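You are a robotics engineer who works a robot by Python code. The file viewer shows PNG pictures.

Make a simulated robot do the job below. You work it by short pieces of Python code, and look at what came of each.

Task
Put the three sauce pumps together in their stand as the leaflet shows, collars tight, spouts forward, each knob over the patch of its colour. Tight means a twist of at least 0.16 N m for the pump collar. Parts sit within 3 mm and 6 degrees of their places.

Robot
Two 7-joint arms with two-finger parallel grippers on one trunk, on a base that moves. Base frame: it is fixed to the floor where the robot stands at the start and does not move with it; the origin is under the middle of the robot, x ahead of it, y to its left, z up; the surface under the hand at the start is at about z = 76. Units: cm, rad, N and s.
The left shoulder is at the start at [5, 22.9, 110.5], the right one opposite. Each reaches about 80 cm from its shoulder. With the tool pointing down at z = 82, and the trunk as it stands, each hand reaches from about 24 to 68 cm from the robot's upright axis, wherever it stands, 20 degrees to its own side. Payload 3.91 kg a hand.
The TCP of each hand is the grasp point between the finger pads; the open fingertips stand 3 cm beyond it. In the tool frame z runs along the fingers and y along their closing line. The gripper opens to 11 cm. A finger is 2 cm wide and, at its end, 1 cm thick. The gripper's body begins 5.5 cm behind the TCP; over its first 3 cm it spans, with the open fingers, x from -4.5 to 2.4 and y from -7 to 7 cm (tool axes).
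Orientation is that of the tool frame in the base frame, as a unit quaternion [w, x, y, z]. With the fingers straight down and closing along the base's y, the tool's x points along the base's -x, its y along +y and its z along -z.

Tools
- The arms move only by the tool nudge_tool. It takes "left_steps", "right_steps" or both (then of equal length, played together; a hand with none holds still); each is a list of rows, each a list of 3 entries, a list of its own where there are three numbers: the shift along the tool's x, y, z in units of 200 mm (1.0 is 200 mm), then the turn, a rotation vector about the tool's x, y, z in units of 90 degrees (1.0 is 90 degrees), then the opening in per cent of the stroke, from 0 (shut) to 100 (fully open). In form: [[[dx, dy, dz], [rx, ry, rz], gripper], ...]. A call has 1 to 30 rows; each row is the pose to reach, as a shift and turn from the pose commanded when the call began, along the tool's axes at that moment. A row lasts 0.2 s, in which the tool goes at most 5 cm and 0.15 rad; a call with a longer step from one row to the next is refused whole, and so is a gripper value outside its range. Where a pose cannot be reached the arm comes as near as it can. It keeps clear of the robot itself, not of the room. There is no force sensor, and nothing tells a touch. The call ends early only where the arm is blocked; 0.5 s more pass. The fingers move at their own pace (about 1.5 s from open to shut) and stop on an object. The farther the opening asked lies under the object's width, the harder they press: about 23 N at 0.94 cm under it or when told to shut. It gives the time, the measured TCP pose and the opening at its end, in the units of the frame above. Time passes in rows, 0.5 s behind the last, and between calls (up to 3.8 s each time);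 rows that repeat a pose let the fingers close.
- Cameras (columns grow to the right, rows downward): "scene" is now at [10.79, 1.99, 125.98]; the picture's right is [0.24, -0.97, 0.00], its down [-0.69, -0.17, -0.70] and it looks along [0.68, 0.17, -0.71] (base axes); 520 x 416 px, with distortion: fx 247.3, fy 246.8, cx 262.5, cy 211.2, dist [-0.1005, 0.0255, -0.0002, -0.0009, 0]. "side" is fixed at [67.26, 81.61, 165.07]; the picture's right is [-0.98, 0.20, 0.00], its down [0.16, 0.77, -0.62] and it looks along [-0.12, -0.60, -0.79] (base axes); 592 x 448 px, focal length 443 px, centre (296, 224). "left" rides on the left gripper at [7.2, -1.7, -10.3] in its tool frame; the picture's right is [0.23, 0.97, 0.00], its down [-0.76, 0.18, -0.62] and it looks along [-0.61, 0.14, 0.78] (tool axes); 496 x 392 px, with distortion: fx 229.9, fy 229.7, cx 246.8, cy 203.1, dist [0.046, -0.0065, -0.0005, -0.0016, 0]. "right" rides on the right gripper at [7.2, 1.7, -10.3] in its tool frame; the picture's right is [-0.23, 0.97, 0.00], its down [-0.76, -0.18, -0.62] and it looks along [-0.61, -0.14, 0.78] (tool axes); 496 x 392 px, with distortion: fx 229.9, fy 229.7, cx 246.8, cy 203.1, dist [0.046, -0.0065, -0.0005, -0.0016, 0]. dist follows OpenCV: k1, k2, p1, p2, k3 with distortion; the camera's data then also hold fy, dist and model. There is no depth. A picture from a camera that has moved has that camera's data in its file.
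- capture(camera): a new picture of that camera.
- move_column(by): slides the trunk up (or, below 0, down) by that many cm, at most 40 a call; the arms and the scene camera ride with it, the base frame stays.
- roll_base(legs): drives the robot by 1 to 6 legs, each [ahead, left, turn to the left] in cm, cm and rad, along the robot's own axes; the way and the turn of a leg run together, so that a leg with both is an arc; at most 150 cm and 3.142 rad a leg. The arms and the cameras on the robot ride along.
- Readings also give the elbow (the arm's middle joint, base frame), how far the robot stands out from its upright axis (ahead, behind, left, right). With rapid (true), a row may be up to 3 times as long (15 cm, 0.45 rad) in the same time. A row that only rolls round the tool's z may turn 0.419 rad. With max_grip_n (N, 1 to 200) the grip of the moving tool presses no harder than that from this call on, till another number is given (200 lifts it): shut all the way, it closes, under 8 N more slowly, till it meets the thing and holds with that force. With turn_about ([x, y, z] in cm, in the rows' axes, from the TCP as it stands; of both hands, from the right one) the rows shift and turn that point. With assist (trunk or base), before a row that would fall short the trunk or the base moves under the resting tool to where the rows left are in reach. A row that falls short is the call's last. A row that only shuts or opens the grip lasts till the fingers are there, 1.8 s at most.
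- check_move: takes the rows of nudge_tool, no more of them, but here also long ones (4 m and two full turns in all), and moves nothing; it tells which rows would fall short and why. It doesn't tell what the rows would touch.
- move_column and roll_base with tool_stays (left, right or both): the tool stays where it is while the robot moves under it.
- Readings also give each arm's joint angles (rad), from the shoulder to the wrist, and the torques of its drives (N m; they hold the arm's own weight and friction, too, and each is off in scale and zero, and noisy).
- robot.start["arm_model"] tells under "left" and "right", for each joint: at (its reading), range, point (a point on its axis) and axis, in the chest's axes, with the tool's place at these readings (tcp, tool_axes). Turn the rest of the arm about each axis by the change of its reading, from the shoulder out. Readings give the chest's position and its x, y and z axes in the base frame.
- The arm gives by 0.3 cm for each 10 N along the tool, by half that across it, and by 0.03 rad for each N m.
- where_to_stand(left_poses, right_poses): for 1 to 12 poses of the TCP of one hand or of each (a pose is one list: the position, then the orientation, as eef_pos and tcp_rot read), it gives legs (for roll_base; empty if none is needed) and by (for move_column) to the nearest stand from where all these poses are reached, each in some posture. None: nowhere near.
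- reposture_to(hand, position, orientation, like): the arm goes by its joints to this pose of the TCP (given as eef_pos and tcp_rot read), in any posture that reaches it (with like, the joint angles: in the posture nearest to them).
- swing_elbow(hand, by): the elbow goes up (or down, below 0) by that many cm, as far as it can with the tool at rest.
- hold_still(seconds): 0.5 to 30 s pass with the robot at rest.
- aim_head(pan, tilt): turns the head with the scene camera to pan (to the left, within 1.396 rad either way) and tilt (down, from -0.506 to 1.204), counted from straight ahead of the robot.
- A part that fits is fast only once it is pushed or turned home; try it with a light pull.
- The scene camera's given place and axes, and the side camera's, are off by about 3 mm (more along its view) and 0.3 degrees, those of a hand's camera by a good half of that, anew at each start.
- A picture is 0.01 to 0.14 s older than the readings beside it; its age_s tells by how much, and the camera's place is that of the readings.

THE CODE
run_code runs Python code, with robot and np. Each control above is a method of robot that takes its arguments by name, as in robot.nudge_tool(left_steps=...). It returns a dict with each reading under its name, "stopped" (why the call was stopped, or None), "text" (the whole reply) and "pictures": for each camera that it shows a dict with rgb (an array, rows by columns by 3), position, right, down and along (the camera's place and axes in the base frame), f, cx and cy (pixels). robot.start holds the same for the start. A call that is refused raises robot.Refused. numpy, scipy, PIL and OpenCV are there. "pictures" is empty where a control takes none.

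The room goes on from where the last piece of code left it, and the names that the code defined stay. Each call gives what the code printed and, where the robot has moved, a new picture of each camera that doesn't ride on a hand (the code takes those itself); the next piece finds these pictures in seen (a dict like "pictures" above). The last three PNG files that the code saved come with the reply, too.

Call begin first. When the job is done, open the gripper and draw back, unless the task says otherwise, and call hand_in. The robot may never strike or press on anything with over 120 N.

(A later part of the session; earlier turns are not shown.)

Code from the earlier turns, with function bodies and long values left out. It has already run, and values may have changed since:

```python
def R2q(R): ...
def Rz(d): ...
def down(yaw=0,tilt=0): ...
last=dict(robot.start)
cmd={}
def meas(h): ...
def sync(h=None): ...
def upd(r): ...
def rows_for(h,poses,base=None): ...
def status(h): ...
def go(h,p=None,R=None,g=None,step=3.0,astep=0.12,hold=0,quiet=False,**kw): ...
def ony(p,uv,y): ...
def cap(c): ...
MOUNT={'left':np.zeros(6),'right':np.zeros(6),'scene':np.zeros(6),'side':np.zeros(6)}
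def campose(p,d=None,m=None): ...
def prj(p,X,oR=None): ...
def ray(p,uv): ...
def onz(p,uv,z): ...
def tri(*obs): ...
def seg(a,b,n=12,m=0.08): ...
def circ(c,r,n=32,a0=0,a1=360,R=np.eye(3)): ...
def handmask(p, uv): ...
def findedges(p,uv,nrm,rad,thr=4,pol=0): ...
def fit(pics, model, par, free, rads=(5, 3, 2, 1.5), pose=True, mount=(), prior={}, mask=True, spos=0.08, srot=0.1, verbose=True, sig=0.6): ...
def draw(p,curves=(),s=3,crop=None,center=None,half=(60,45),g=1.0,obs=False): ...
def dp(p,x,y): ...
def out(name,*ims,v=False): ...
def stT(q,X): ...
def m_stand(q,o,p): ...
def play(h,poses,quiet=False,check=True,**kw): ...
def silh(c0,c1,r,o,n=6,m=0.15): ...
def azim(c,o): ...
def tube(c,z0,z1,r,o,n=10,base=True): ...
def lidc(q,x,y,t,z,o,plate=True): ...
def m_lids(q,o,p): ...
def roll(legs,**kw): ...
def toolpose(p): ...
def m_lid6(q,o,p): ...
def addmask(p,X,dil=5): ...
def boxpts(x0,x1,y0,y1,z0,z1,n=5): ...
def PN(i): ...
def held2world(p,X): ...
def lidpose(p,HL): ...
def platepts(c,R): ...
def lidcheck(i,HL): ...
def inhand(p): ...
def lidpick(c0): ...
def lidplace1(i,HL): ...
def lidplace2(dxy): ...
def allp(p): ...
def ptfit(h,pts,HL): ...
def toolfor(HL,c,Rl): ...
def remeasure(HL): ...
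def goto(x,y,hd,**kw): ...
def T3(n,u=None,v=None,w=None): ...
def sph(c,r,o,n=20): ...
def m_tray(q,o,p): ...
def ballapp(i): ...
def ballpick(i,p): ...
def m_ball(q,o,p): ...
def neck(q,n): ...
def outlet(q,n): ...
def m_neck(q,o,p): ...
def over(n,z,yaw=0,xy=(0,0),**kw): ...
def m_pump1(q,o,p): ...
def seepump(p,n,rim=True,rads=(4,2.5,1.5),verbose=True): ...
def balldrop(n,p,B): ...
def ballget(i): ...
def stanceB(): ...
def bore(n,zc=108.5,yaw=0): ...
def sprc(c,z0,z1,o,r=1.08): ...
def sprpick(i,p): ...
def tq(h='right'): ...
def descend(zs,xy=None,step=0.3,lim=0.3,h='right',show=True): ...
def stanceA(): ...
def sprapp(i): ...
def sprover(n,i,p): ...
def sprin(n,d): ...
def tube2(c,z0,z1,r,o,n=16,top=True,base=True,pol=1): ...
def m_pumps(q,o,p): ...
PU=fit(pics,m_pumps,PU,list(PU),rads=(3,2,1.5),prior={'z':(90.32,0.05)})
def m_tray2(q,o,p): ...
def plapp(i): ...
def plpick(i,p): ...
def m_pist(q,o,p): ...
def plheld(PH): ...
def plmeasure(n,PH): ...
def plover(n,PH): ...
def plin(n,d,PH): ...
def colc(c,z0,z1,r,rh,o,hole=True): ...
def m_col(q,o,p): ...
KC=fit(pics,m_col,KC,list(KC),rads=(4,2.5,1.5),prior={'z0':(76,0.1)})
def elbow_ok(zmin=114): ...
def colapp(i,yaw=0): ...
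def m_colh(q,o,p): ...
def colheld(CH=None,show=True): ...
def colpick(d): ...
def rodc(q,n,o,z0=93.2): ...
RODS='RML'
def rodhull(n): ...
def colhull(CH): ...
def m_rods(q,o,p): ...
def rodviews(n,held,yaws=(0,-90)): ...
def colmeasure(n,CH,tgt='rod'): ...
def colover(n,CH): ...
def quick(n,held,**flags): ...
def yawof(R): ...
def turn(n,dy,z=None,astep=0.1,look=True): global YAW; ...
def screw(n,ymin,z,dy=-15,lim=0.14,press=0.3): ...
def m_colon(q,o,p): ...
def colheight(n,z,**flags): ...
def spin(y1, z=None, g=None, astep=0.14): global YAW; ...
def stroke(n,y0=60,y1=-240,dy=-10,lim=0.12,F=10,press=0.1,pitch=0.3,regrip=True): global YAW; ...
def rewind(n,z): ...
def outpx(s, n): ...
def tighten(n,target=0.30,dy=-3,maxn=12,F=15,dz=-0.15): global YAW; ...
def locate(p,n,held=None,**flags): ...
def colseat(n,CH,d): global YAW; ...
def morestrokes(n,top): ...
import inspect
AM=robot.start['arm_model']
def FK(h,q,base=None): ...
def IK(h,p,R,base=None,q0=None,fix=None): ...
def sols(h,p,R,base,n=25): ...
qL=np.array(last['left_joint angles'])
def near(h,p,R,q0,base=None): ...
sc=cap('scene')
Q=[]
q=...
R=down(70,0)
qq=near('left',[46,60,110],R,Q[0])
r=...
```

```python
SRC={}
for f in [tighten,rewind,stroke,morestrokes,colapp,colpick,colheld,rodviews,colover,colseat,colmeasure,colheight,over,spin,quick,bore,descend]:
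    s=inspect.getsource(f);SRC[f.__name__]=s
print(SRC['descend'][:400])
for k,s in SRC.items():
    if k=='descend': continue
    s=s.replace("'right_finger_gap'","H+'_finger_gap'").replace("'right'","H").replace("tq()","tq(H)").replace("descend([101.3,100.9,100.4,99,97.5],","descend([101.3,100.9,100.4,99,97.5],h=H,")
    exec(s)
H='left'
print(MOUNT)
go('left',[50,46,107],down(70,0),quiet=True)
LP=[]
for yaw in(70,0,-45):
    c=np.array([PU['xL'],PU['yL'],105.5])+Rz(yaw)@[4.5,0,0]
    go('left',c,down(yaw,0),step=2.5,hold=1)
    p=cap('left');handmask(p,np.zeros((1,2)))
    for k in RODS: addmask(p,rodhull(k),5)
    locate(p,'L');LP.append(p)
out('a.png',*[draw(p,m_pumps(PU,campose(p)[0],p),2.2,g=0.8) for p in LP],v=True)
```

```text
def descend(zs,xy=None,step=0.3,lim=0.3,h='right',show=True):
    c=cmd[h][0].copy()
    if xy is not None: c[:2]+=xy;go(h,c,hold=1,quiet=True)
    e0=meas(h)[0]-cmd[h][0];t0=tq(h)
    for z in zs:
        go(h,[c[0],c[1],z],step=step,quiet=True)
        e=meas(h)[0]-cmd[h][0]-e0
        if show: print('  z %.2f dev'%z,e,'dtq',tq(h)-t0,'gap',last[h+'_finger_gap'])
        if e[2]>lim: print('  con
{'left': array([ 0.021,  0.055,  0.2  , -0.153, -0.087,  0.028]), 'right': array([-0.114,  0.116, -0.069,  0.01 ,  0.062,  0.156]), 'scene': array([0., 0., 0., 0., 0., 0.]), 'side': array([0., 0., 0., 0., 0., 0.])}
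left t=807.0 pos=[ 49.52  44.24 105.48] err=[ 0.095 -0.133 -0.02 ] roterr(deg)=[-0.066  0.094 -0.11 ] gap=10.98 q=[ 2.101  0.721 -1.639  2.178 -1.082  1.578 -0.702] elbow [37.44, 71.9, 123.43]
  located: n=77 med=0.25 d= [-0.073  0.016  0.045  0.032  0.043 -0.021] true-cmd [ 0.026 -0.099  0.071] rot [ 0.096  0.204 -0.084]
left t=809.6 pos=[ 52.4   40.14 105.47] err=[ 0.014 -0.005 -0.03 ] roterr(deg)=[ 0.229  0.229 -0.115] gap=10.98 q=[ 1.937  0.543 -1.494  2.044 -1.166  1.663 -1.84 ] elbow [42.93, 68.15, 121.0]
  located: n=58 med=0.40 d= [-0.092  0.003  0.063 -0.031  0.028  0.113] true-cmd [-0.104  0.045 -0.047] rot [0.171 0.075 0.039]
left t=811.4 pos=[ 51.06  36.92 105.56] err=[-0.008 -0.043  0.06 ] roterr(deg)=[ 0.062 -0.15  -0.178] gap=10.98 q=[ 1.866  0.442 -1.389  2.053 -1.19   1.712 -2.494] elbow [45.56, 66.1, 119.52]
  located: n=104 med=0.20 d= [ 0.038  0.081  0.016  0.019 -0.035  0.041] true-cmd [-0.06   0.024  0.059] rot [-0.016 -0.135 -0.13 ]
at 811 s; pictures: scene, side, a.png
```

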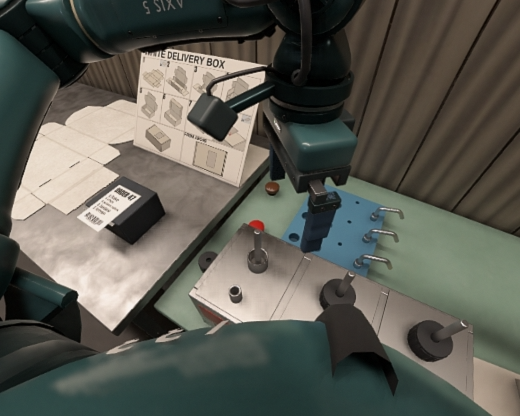

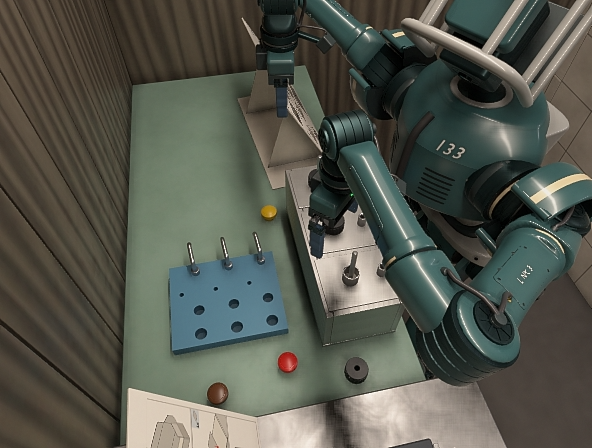

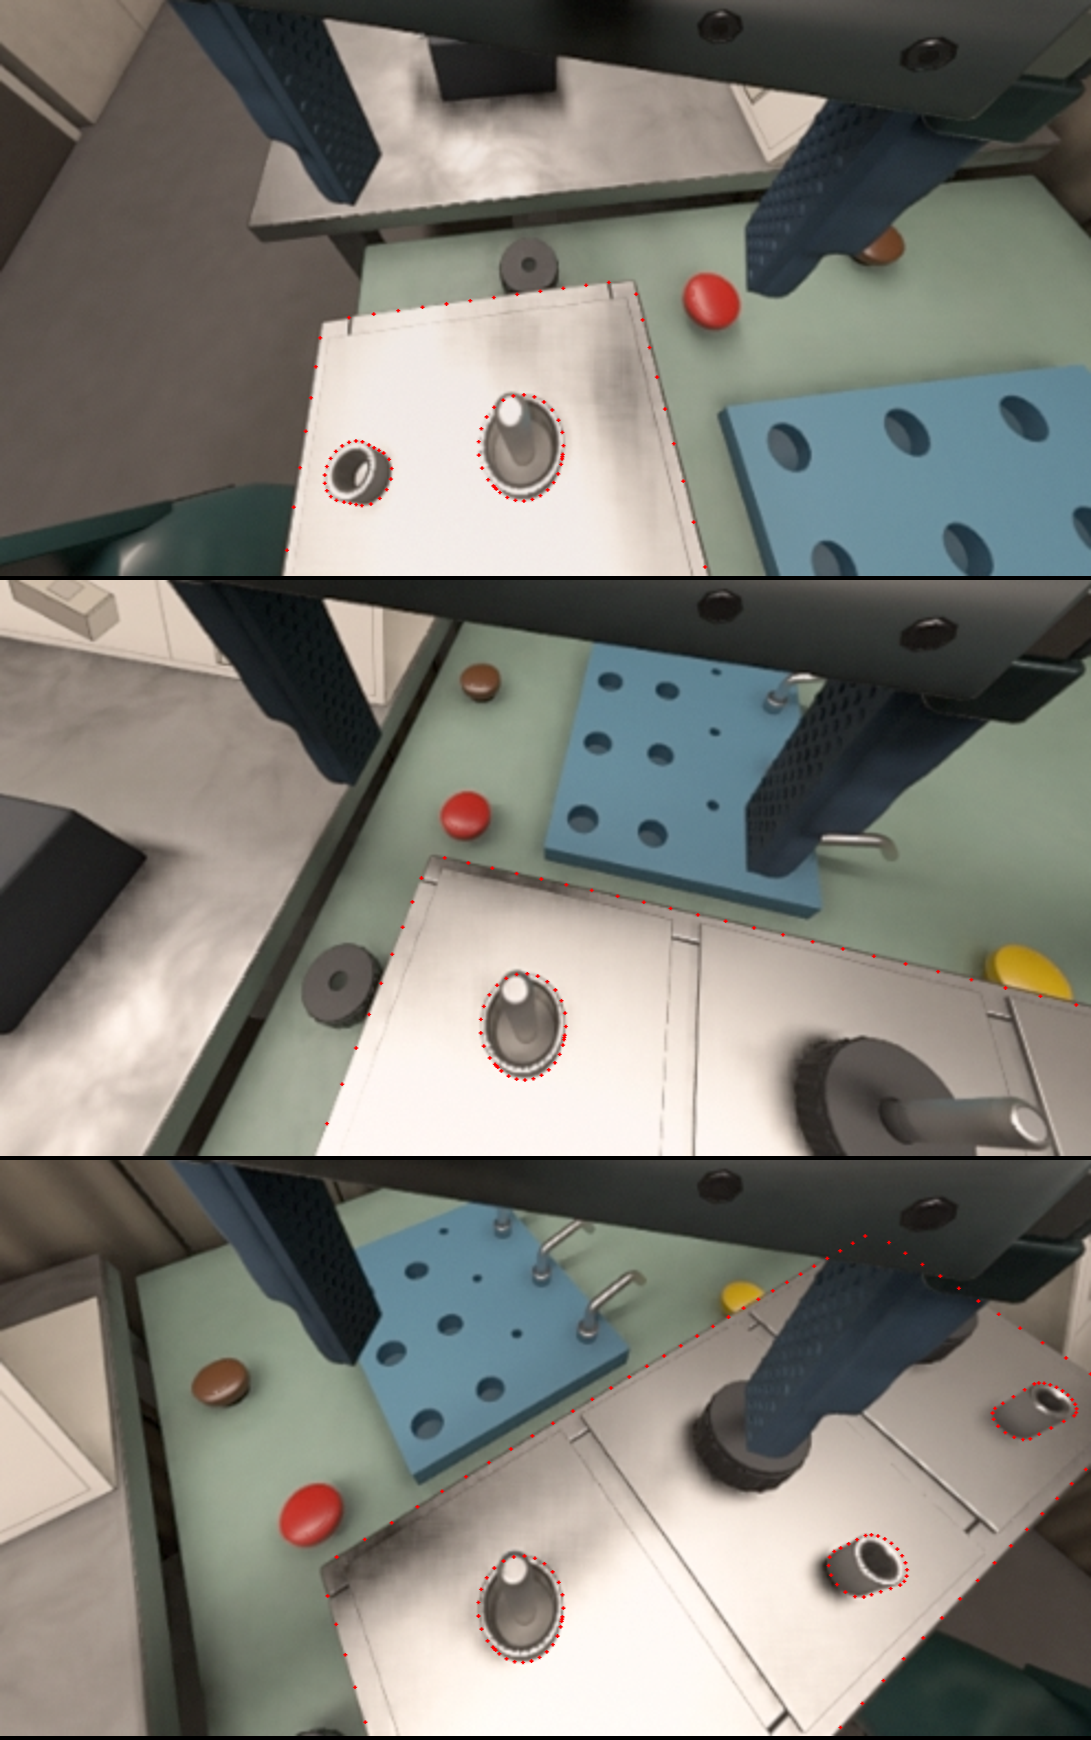

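```python
go('left',[50,46,107],down(60,0),quiet=True)
go('left',[49.2,54,105],down(170,0),quiet=True)
go('left',[49.2,53.4,103],down(270,0),hold=1)
sc=cap('scene');s=cap('side');t,R=meas('left')
def tl(X): return np.array(X)@R.T+t
cs=[tl(seg([x,0,-16],[x,0,3],20,0)) for x in(0,-4.5,-6.5)]+[tl(seg([-4.5,-7,z],[-4.5,7,z],15,0)) for z in(-5.5,-8.5)]
out('a.png',draw(sc,cs,6,center=t+[0,0,7],half=(85,85),g=0.6),draw(s,cs,6,center=t+[0,0,7],half=(75,85),g=0.6))
p=cap('left');p['cols']=(1,);KC.update(x1=49.2,y1=53.4)
out('b.png',draw(p,m_col(KC,campose(p)[0],p)+m_pumps(PU,campose(p)[0],p),3))
```

```text
left t=822.4 pos=[ 49.13  53.44 102.91] err=[-0.07  0.04 -0.09] roterr(deg)=[0.    0.    0.162] gap=10.98 q=[ 2.419  0.951 -2.124  2.225 -1.1    1.442  2.454] elbow [28.88, 75.53, 124.8]
at 822 s; pictures: scene, side, a.png, b.png
```

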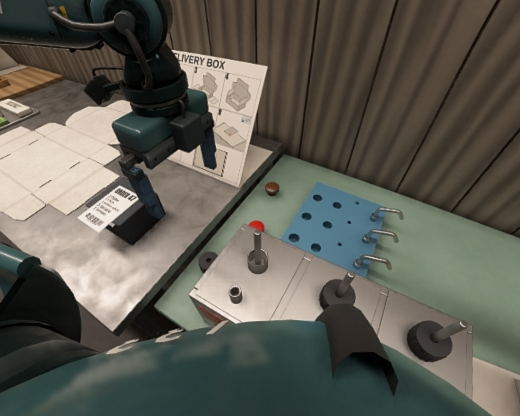

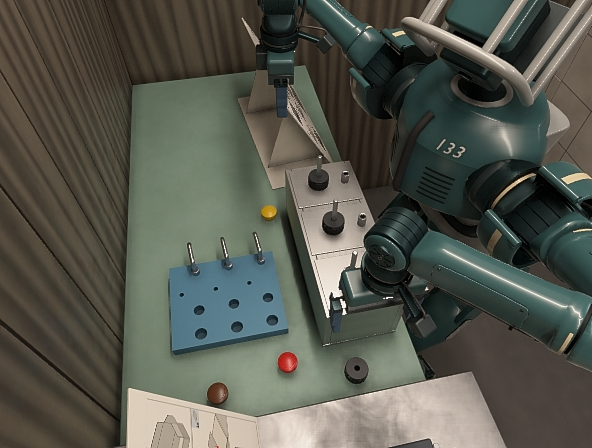

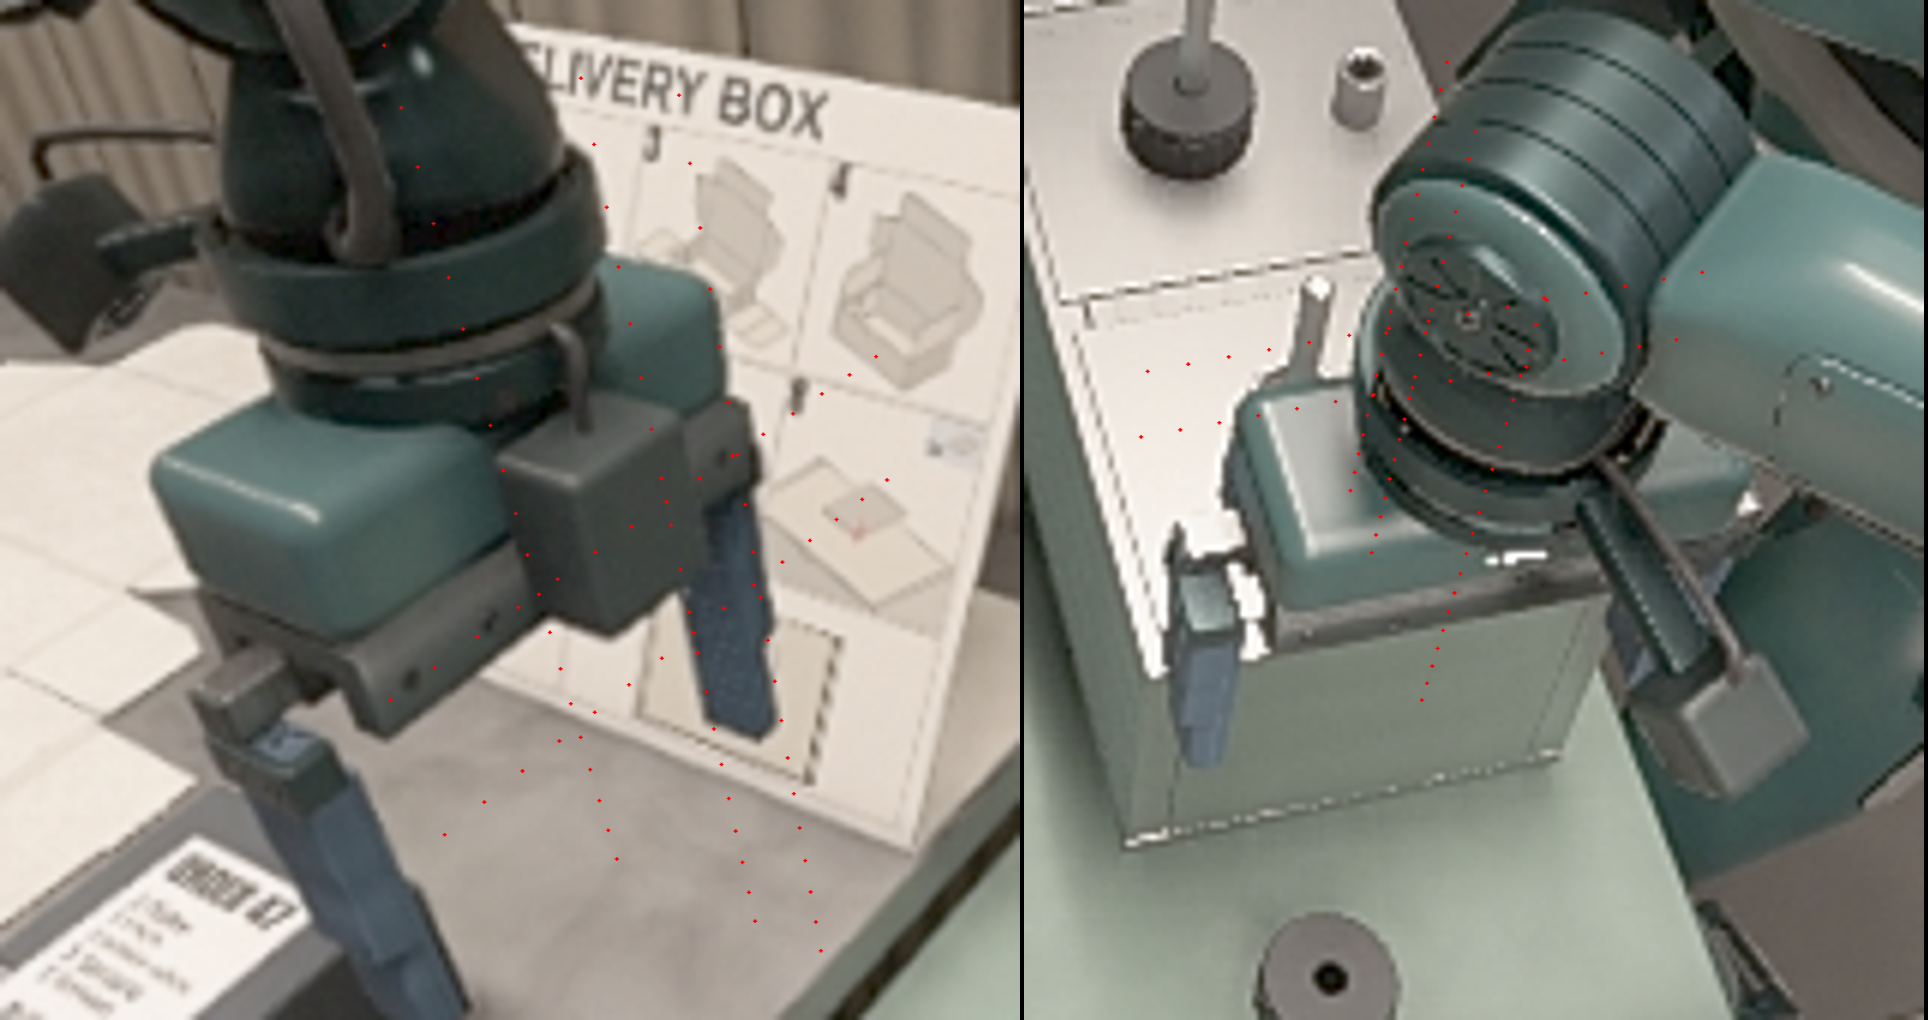

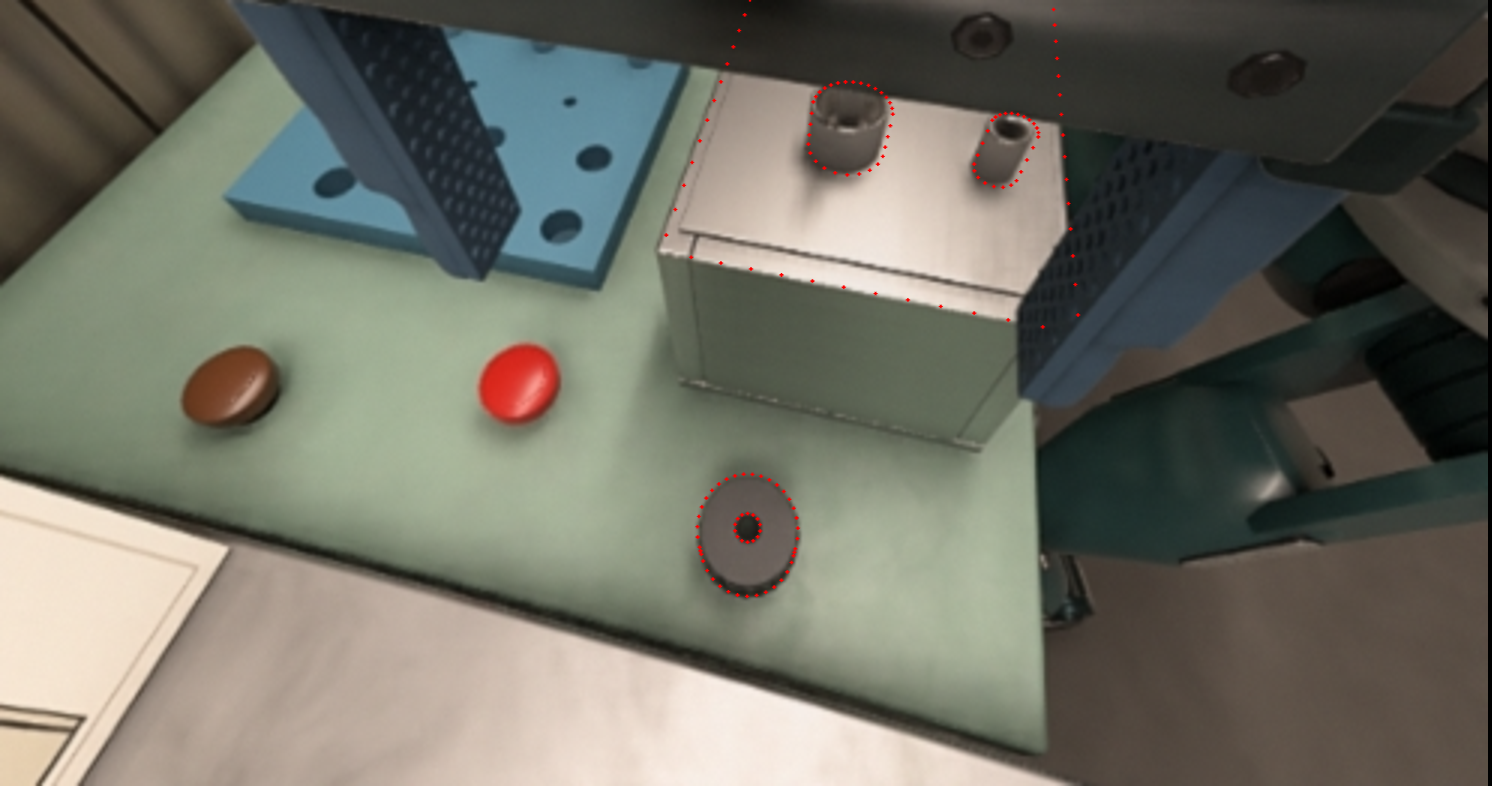

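```python
go('left',[49.2,53.4,94],g=62,step=2)
d=colapp(1,270)
print(last['left_elbow'],tq('left'))
```

```text
left t=823.8 pos=[49.1  53.48 93.88] err=[-0.1   0.08 -0.12] roterr(deg)=[0.081 0.081 0.162] gap=6.88 q=[ 2.19   0.956 -2.197  2.295 -1.37   1.278  2.546] elbow [31.37, 76.46, 121.43]
left t=824.9 pos=[49.12 53.33 87.93] err=[-0.08 -0.07 -0.07] roterr(deg)=[0.081 0.081 0.162] gap=6.88 q=[ 1.97   0.958 -2.182  2.292 -1.578  1.216  2.613] elbow [33.13, 76.59, 117.73]
left t=825.9 pos=[49.23 53.45 84.  ] err=[0.03 0.05 0.  ] roterr(deg)=[0.081 0.081 0.162] gap=6.88 q=[ 1.813  0.951 -2.161  2.257 -1.712  1.182  2.639] elbow [34.24, 76.78, 114.67]
x1=49.103(0.013) y1=53.470(0.021) z0=75.993(0.042)
   left 53 med|e|=0.26 [0. 0. 0. 0. 0. 0.]
to go [-0.118  0.062 -3.875]
[34.24, 76.78, 114.67] [12.58 -1.05  4.14  0.98 -0.1   0.01  0.02]
at 826 s; pictures: scene, side, a.png
```

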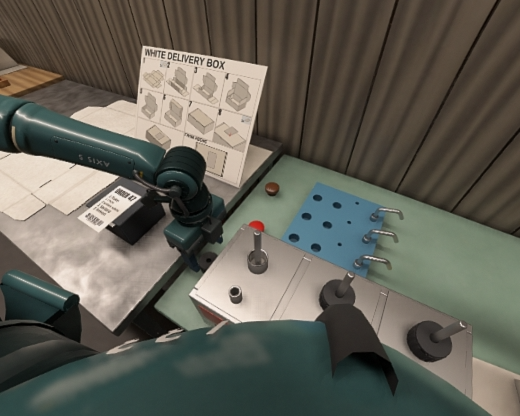

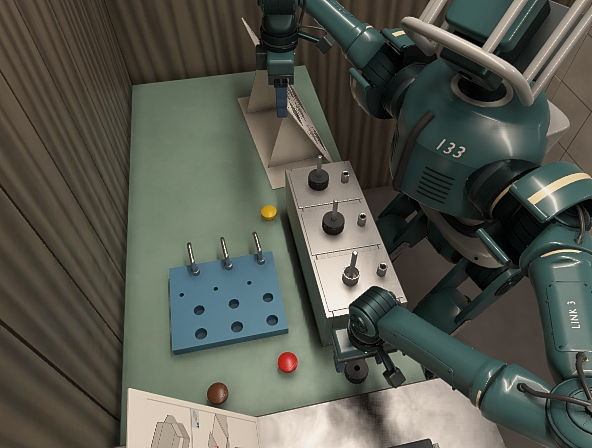

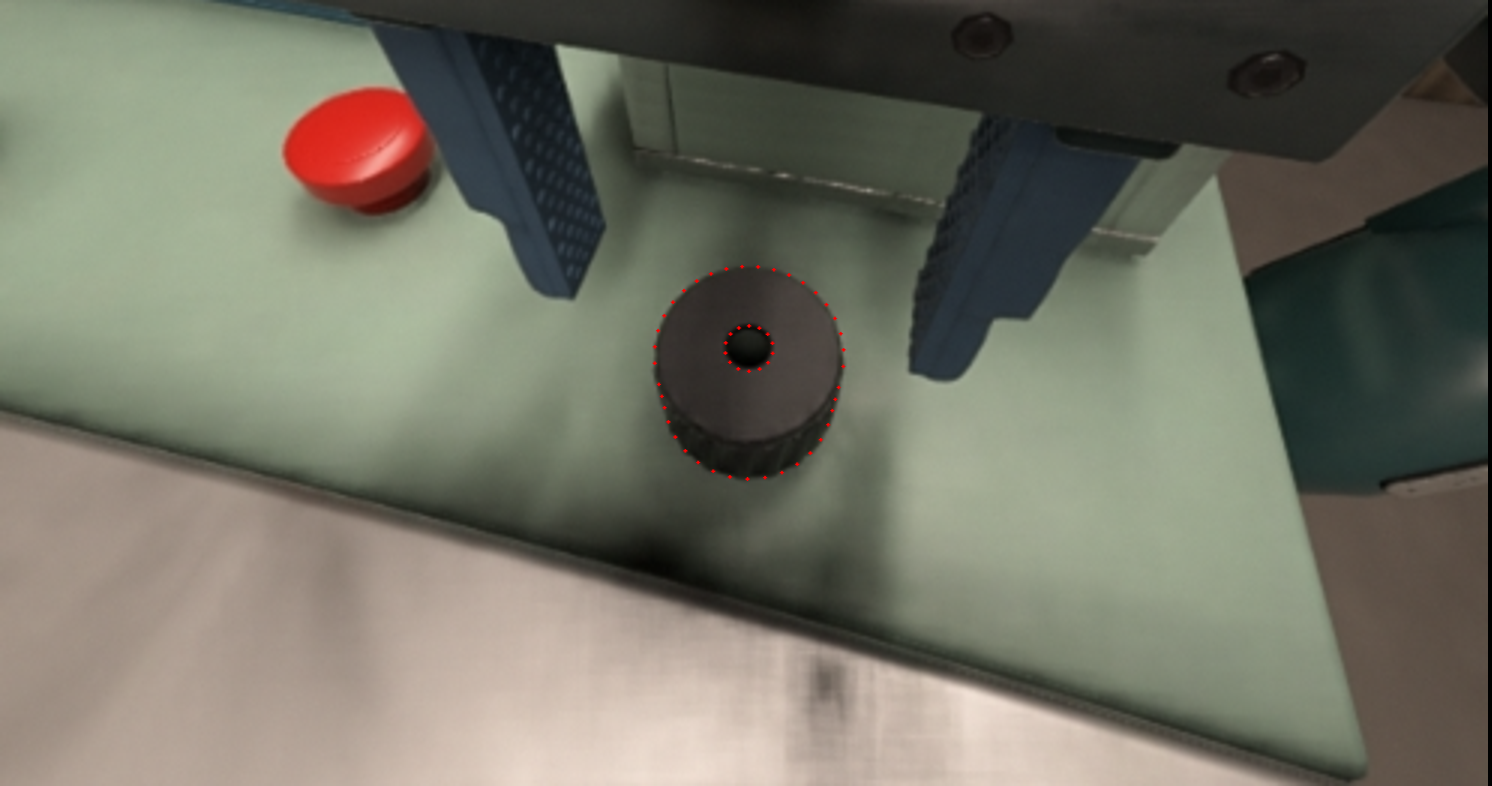

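```python
CH=colpick(d)
go('left',cmd['left'][0]*[1,1,0]+[0,0.3,105.5],step=2)
CH,im=colheld(CH);out('b.png',im)
```

```text
left t=828.0 pos=[49.08 53.38 80.06] err=[-0.002 -0.082 -0.065] roterr(deg)=[0.081 0.081 0.162] gap=6.88 q=[ 1.681  0.942 -2.142  2.218 -1.822  1.154  2.656] elbow [34.72, 76.83, 111.76]
x=-0.013(0.026) y=0.011(0.013) z=-1.460(0.035) ry=0.778(0.575)
   left 44 med|e|=0.15 [0. 0. 0. 0. 0. 0.]
left t=829.9 pos=[49.08 53.38 80.07] err=[-0.002 -0.082 -0.055] roterr(deg)=[0.081 0.081 0.162] gap=4.61 q=[ 1.681  0.944 -2.142  2.218 -1.822  1.154  2.656] elbow [34.72, 76.83, 111.76]
x=-0.014(0.027) y=-0.026(0.013) z=-1.477(0.035) ry=0.779(0.582)
   left 43 med|e|=0.17 [0. 0. 0. 0. 0. 0.]
left t=831.9 pos=[49.02 53.49 88.17] err=[-0.062  0.028  0.045] roterr(deg)=[ 0.081 -0.081  0.162] gap=4.61 q=[ 1.829  1.012 -2.023  2.292 -1.621  1.309  2.602] elbow [32.48, 77.22, 115.08]
x=-0.010(0.027) y=-0.027(0.015) z=-1.480(0.038) ry=0.777(0.572)
   left 44 med|e|=0.22 [0. 0. 0. 0. 0. 0.]
left t=834.1 pos=[ 48.98  53.64 105.65] err=[-0.102 -0.122  0.15 ] roterr(deg)=[0.081 0.081 0.162] gap=4.61 q=[ 2.204  1.011 -1.785  2.189 -1.114  1.649  2.506] elbow [29.99, 76.7, 121.39]
x=-0.011(0.026) y=-0.022(0.015) z=-1.489(0.037) ry=0.675(0.544)
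   left 43 med|e|=0.17 [0. 0. 0. 0. 0. 0.]
at 834 s; pictures: scene, side, a.png, b.png
```

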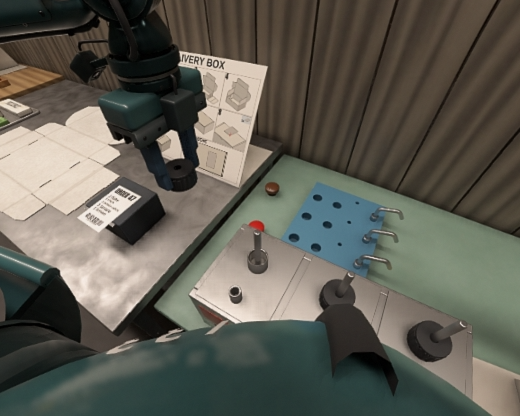

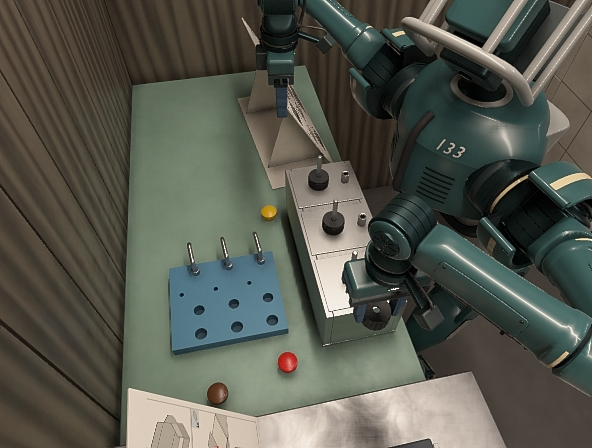

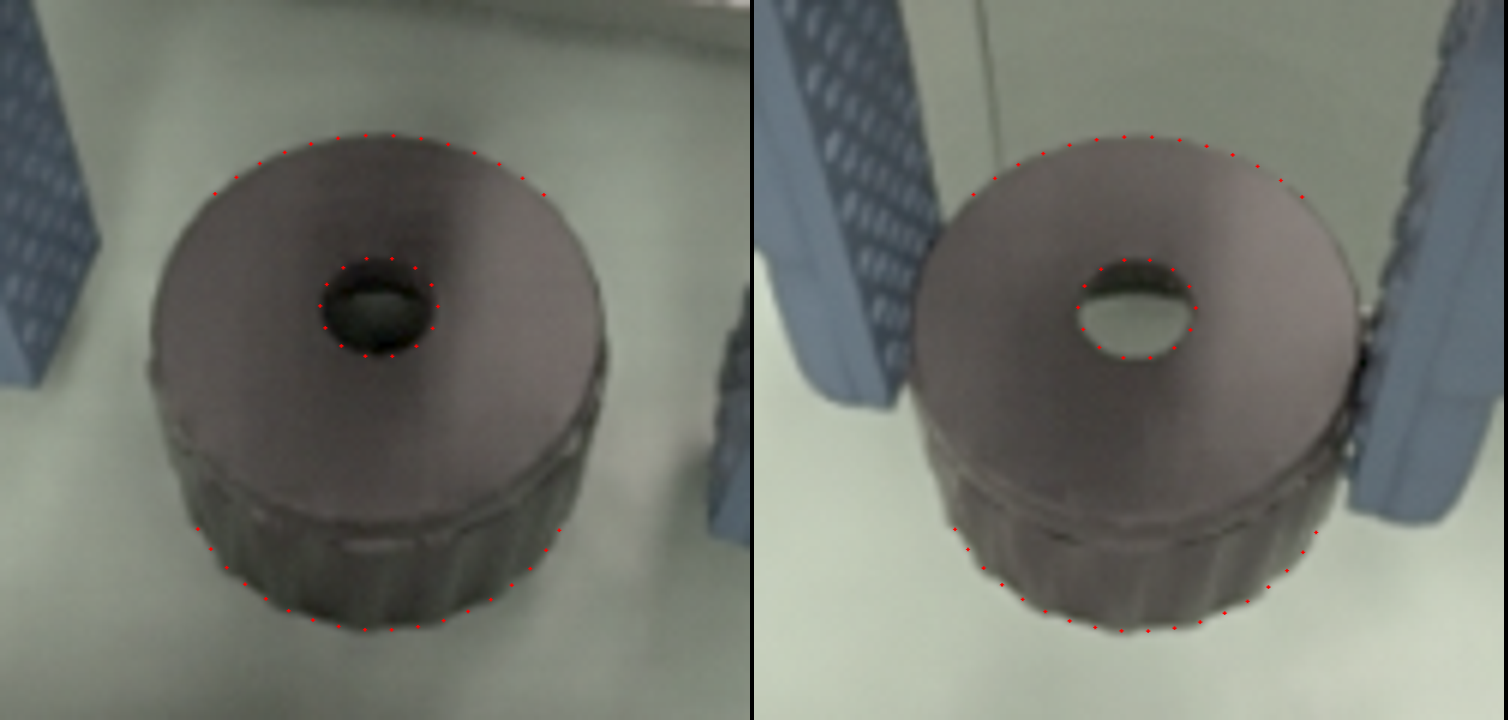

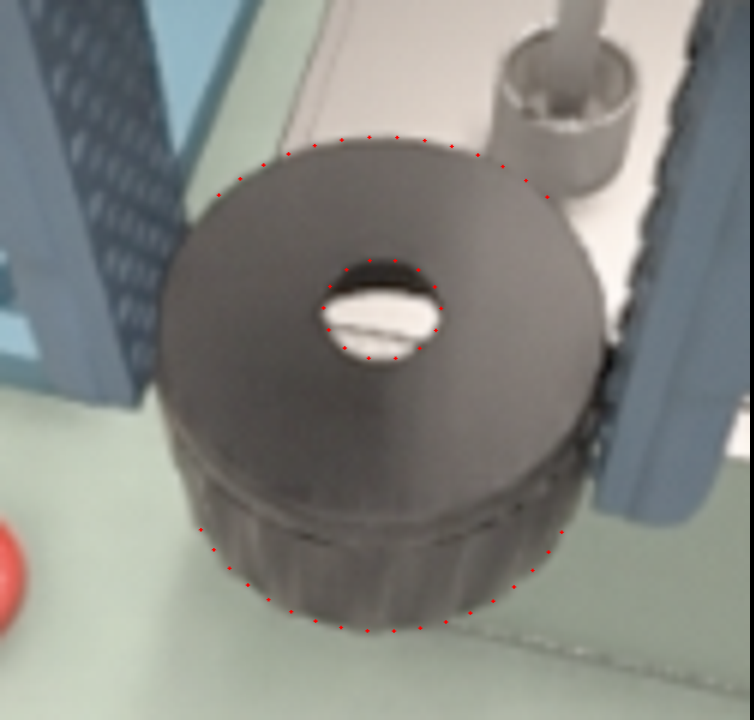

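```python
go('left',[49,50,105.5],down(170,0),quiet=True)
ps=rodviews('L',colhull(CH),yaws=(90,0))
import shutil;shutil.copy('a.png','b.png')
d=colover('L',CH)
```

```text
located: n=69 med=0.24 d= [-0.059 -0.103  0.003 -0.027  0.053  0.006] true-cmd [-0.052 -0.06   0.072] rot [ 0.084 -0.138  0.098]
  located: n=55 med=0.27 d= [-0.006 -0.036  0.067 -0.058 -0.023  0.13 ] true-cmd [-0.052 -0.037  0.058] rot [-0.179  0.098  0.095]
rxL=47.885(0.015) ryL=40.073(0.015) rzL=99.262(0.078)
   left 18 med|e|=0.33 [-0.059 -0.103  0.003 -0.027  0.053  0.006]
   left 20 med|e|=0.17 [-0.006 -0.036  0.067 -0.058 -0.023  0.13 ]
rod top - neck -0.0001879303453904413 -0.0716206459421116
left t=845.5 pos=[ 48.03  40.3  102.3 ] err=[-0.056  0.055  0.   ] roterr(deg)=[-0.229  0.115  0.   ] gap=4.61 q=[ 1.78   0.585 -1.384  2.241 -1.241  1.691 -1.676] elbow [42.95, 69.71, 117.2]
  located: n=63 med=0.21 d= [-0.129 -0.034 -0.087  0.045  0.06  -0.058] true-cmd [-0.137 -0.017  0.054] rot [-0.07   0.183 -0.041]
collar top [ 47.933  40.204 100.865] d [-0.047 -0.131]
left t=846.3 pos=[ 48.16  40.13 101.71] err=[0.122 0.016 0.01 ] roterr(deg)=[-0.229  0.115  0.   ] gap=4.61 q=[ 1.77   0.579 -1.395  2.248 -1.258  1.682 -1.669] elbow [43.23, 69.68, 116.85]
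  located: n=62 med=0.17 d= [-0.143 -0.009 -0.084  0.052  0.071 -0.045] true-cmd [-0.096 -0.045  0.008] rot [-0.057  0.105 -0.069]
collar top [ 47.928  40.045 100.219] d [-0.043  0.028]
at 846 s; pictures: scene, side, b.png, a.png
```

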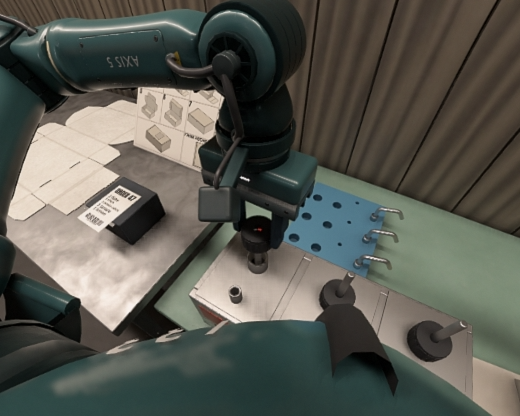

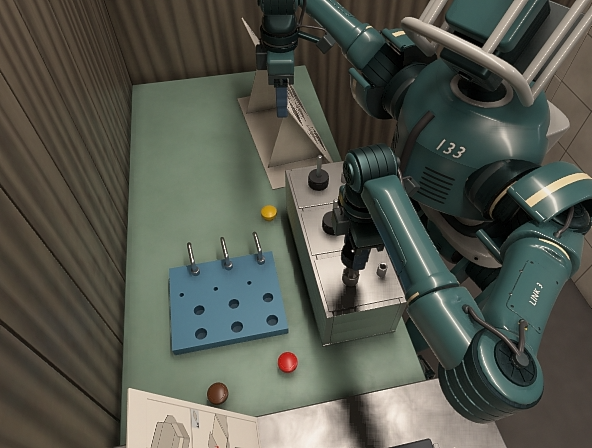

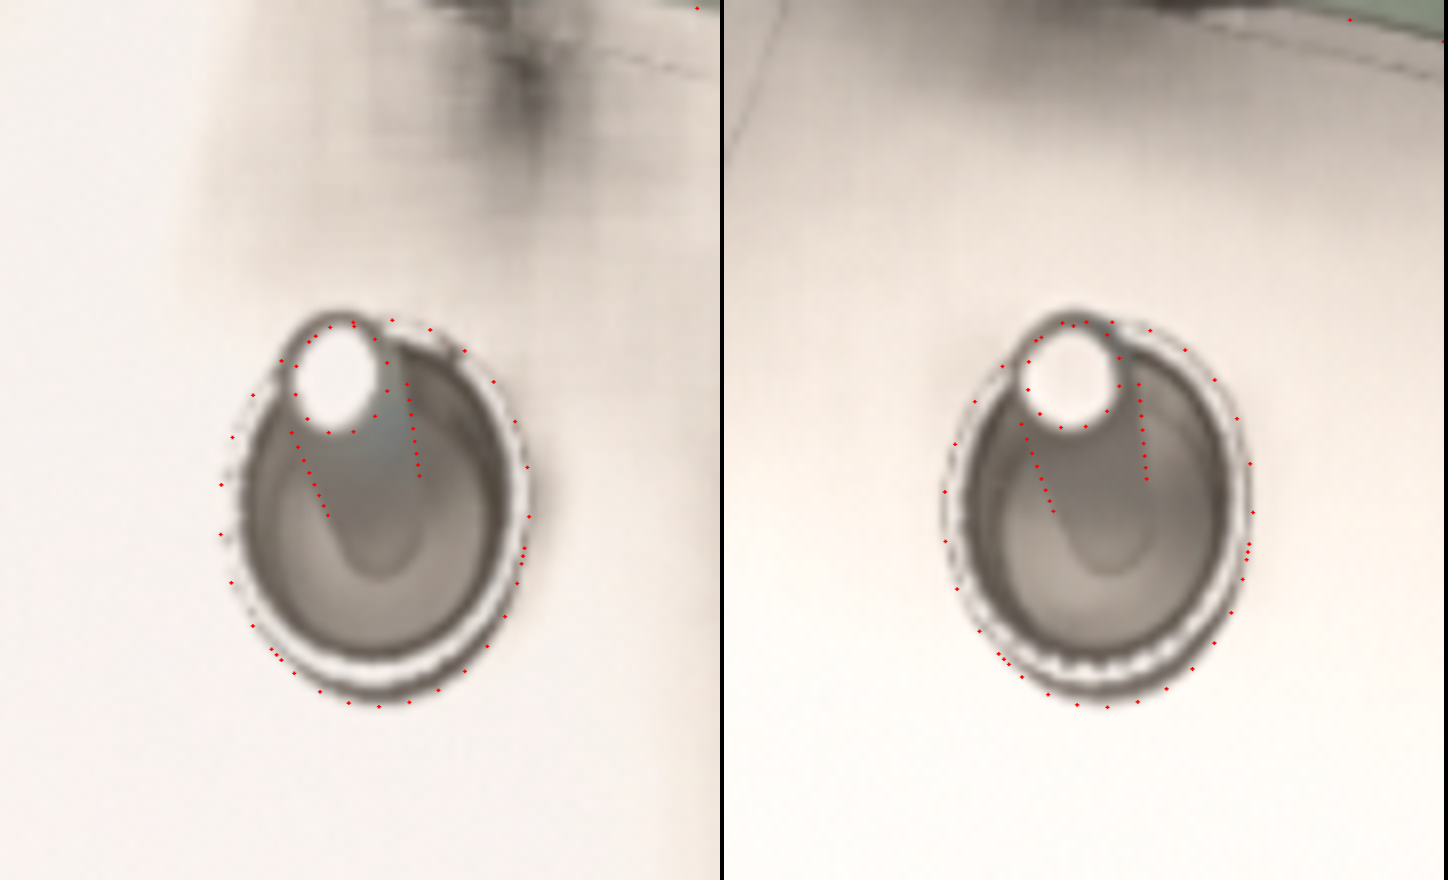

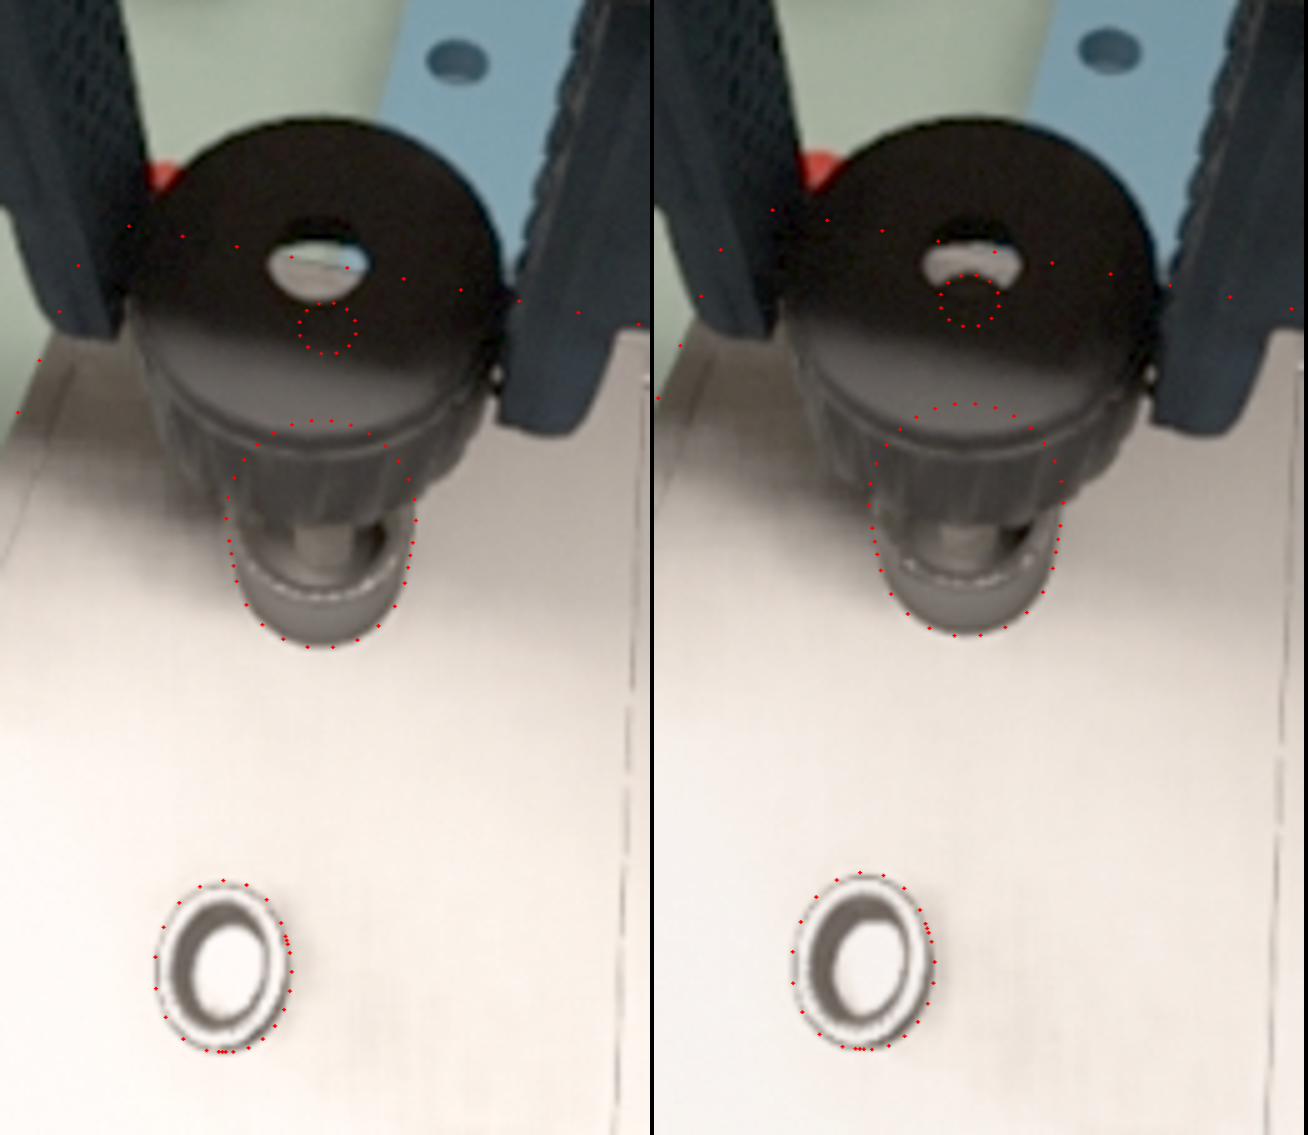

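```python
top=colseat('L',CH,d);print(top)
sref=cap('side')
p=cap('left');out('a.png',draw(p,[],3,g=0.6))
```

```text
z 101.30 dev [-0.06  0.21  0.14] dtq [-0.18  0.08 -0.45 -0.04 -0.13 -0.13  0.12] gap 4.61
  z 100.90 dev [0.   0.09 0.07] dtq [-0.12  0.02 -0.44 -0.12 -0.13 -0.1   0.05] gap 4.61
  z 100.40 dev [0.07 0.05 0.03] dtq [ 0.13  0.15 -0.25 -0.24 -0.11 -0.07  0.1 ] gap 4.61
  z 99.00 dev [-0.06  0.25  0.08] dtq [ 0.65  0.14 -0.13 -0.03  0.08  0.06  0.01] gap 4.61
  z 97.50 dev [0.02 0.12 0.  ] dtq [-0.04 -0.04 -0.58  0.55 -0.12 -0.13  0.03] gap 4.61
  located: n=49 med=0.25 d= [-0.017  0.003 -0.006  0.077  0.044 -0.029] true-cmd [-0.124  0.033 -0.028] rot [-0.205  0.153  0.06 ]
collar top [47.856 40.146 95.983] d [ 0.03  -0.002]
96.8 [47.9   40.158 96.777] dev [-0.125  0.019 -0.023] dtq [-0.57  0.7  -0.28  0.47 -0.06 -0.1  -0.04]
96.3 [47.871 40.161 96.259] dev [-0.154  0.021 -0.041] dtq [-0.32  0.89 -0.17  0.54 -0.11 -0.09 -0.01]
95.9 [47.898 40.144 95.938] dev [-0.127  0.005  0.038] dtq [-0.69  0.74 -0.3   0.41 -0.14 -0.14 -0.05]
95.6 [47.842 40.135 95.713] dev [-0.183 -0.004  0.113] dtq [-0.6   0.01 -0.72  0.51 -0.16 -0.04  0.  ]
95.3 [47.836 40.131 95.696] dev [-0.189 -0.009  0.396] dtq [-3.2   0.07 -1.93  0.33  0.   -0.29 -0.05]
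94.20699619212029
at 856 s; pictures: scene, side, a.png
```

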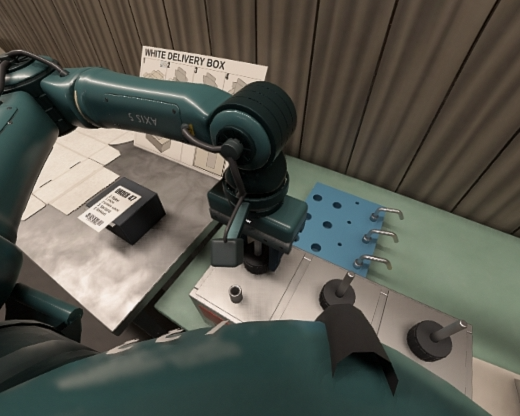

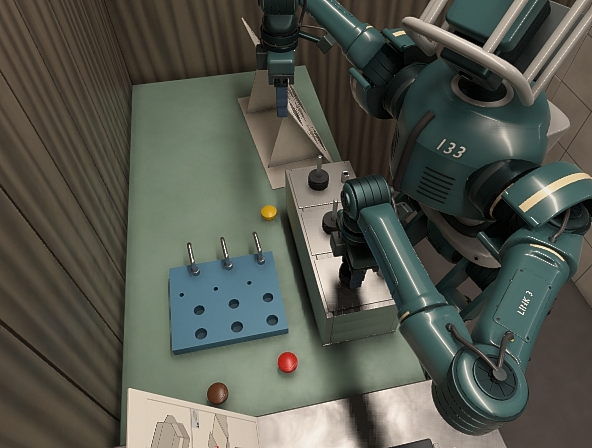

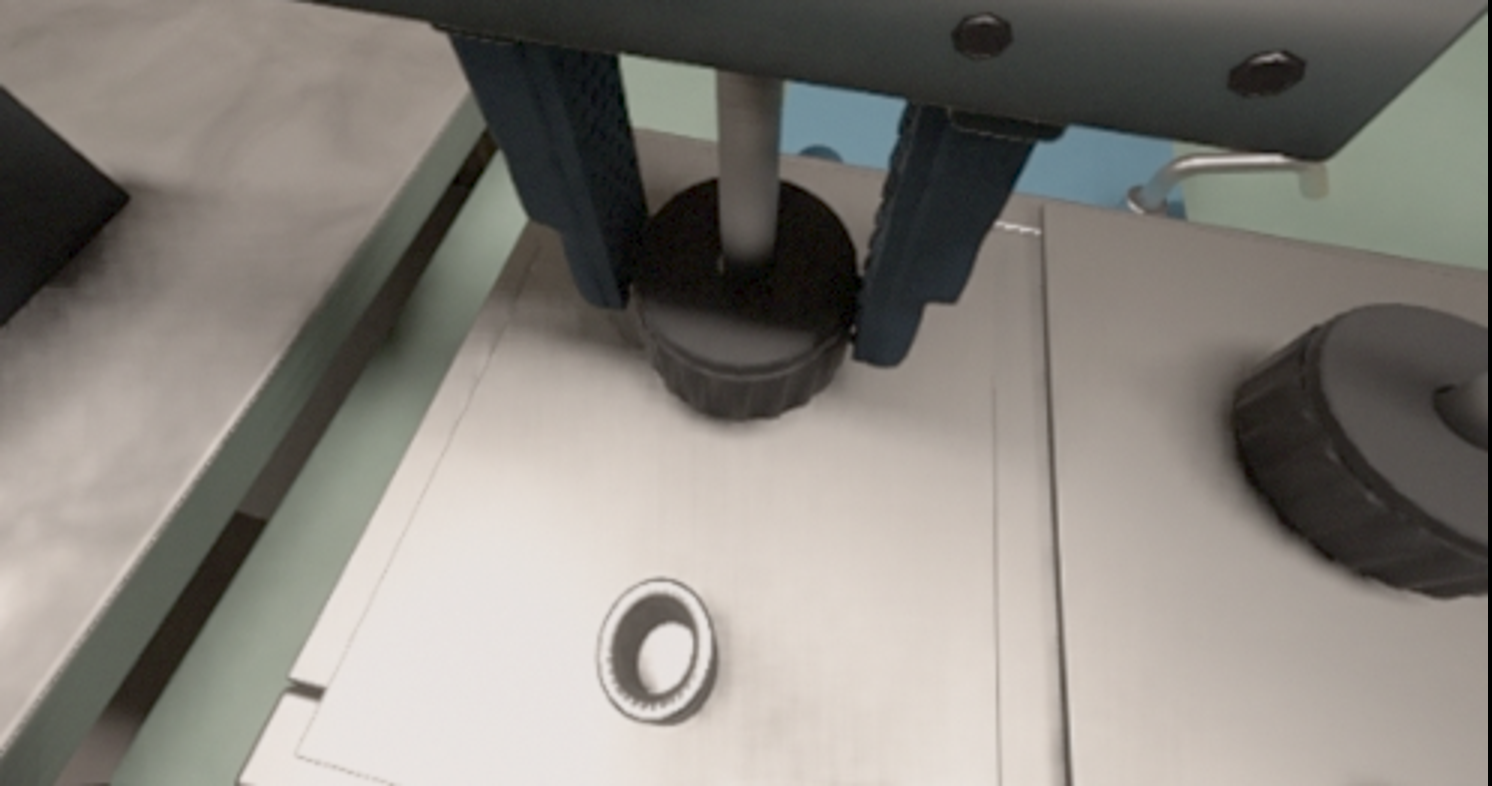

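```python
for k in('stroke','tighten'):
    s=SRC[k].replace("'right_finger_gap'","H+'_finger_gap'").replace("'right'","H").replace("tq()","tq(H)").replace("T[6]","(T[6]*(1 if H=='right' else -1))")
    s=s.replace("y0=60,y1=-240","y0=240,y1=-60");exec(s)
hit=stroke('L',regrip=False,pitch=0.2,dy=-15);print(hit)
NONECK='RML'
q,p=rewind('L',94.15)
```

```text
-15:0.06/4.61 -30:0.08/4.61 -45:0.06/4.61 -60:0.05/4.61
left t=859.3 pos=[48.04 40.14 95.6 ] err=[0.015 0.001 0.333] roterr(deg)=[ 0.084 -0.313 -0.001] gap=4.61 q=[ 1.599  0.585 -1.477  2.306 -1.485  1.639 -2.69 ] [ 9.34 -0.41  2.56 -0.13 -0.13 -0.29 -0.05]
False
  located: n=44 med=0.14 d= [-0.185  0.007  0.093  0.037  0.025 -0.018] true-cmd [-0.121  0.017  0.025] rot [ 0.203 -0.011  0.214]
x=47.875(0.018) y=40.145(0.011) z=94.041(0.030)
   left 32 med|e|=0.32 [-0.185  0.007  0.093  0.037  0.025 -0.018]
at 862 s; pictures: scene, side, a.png, b.png
```

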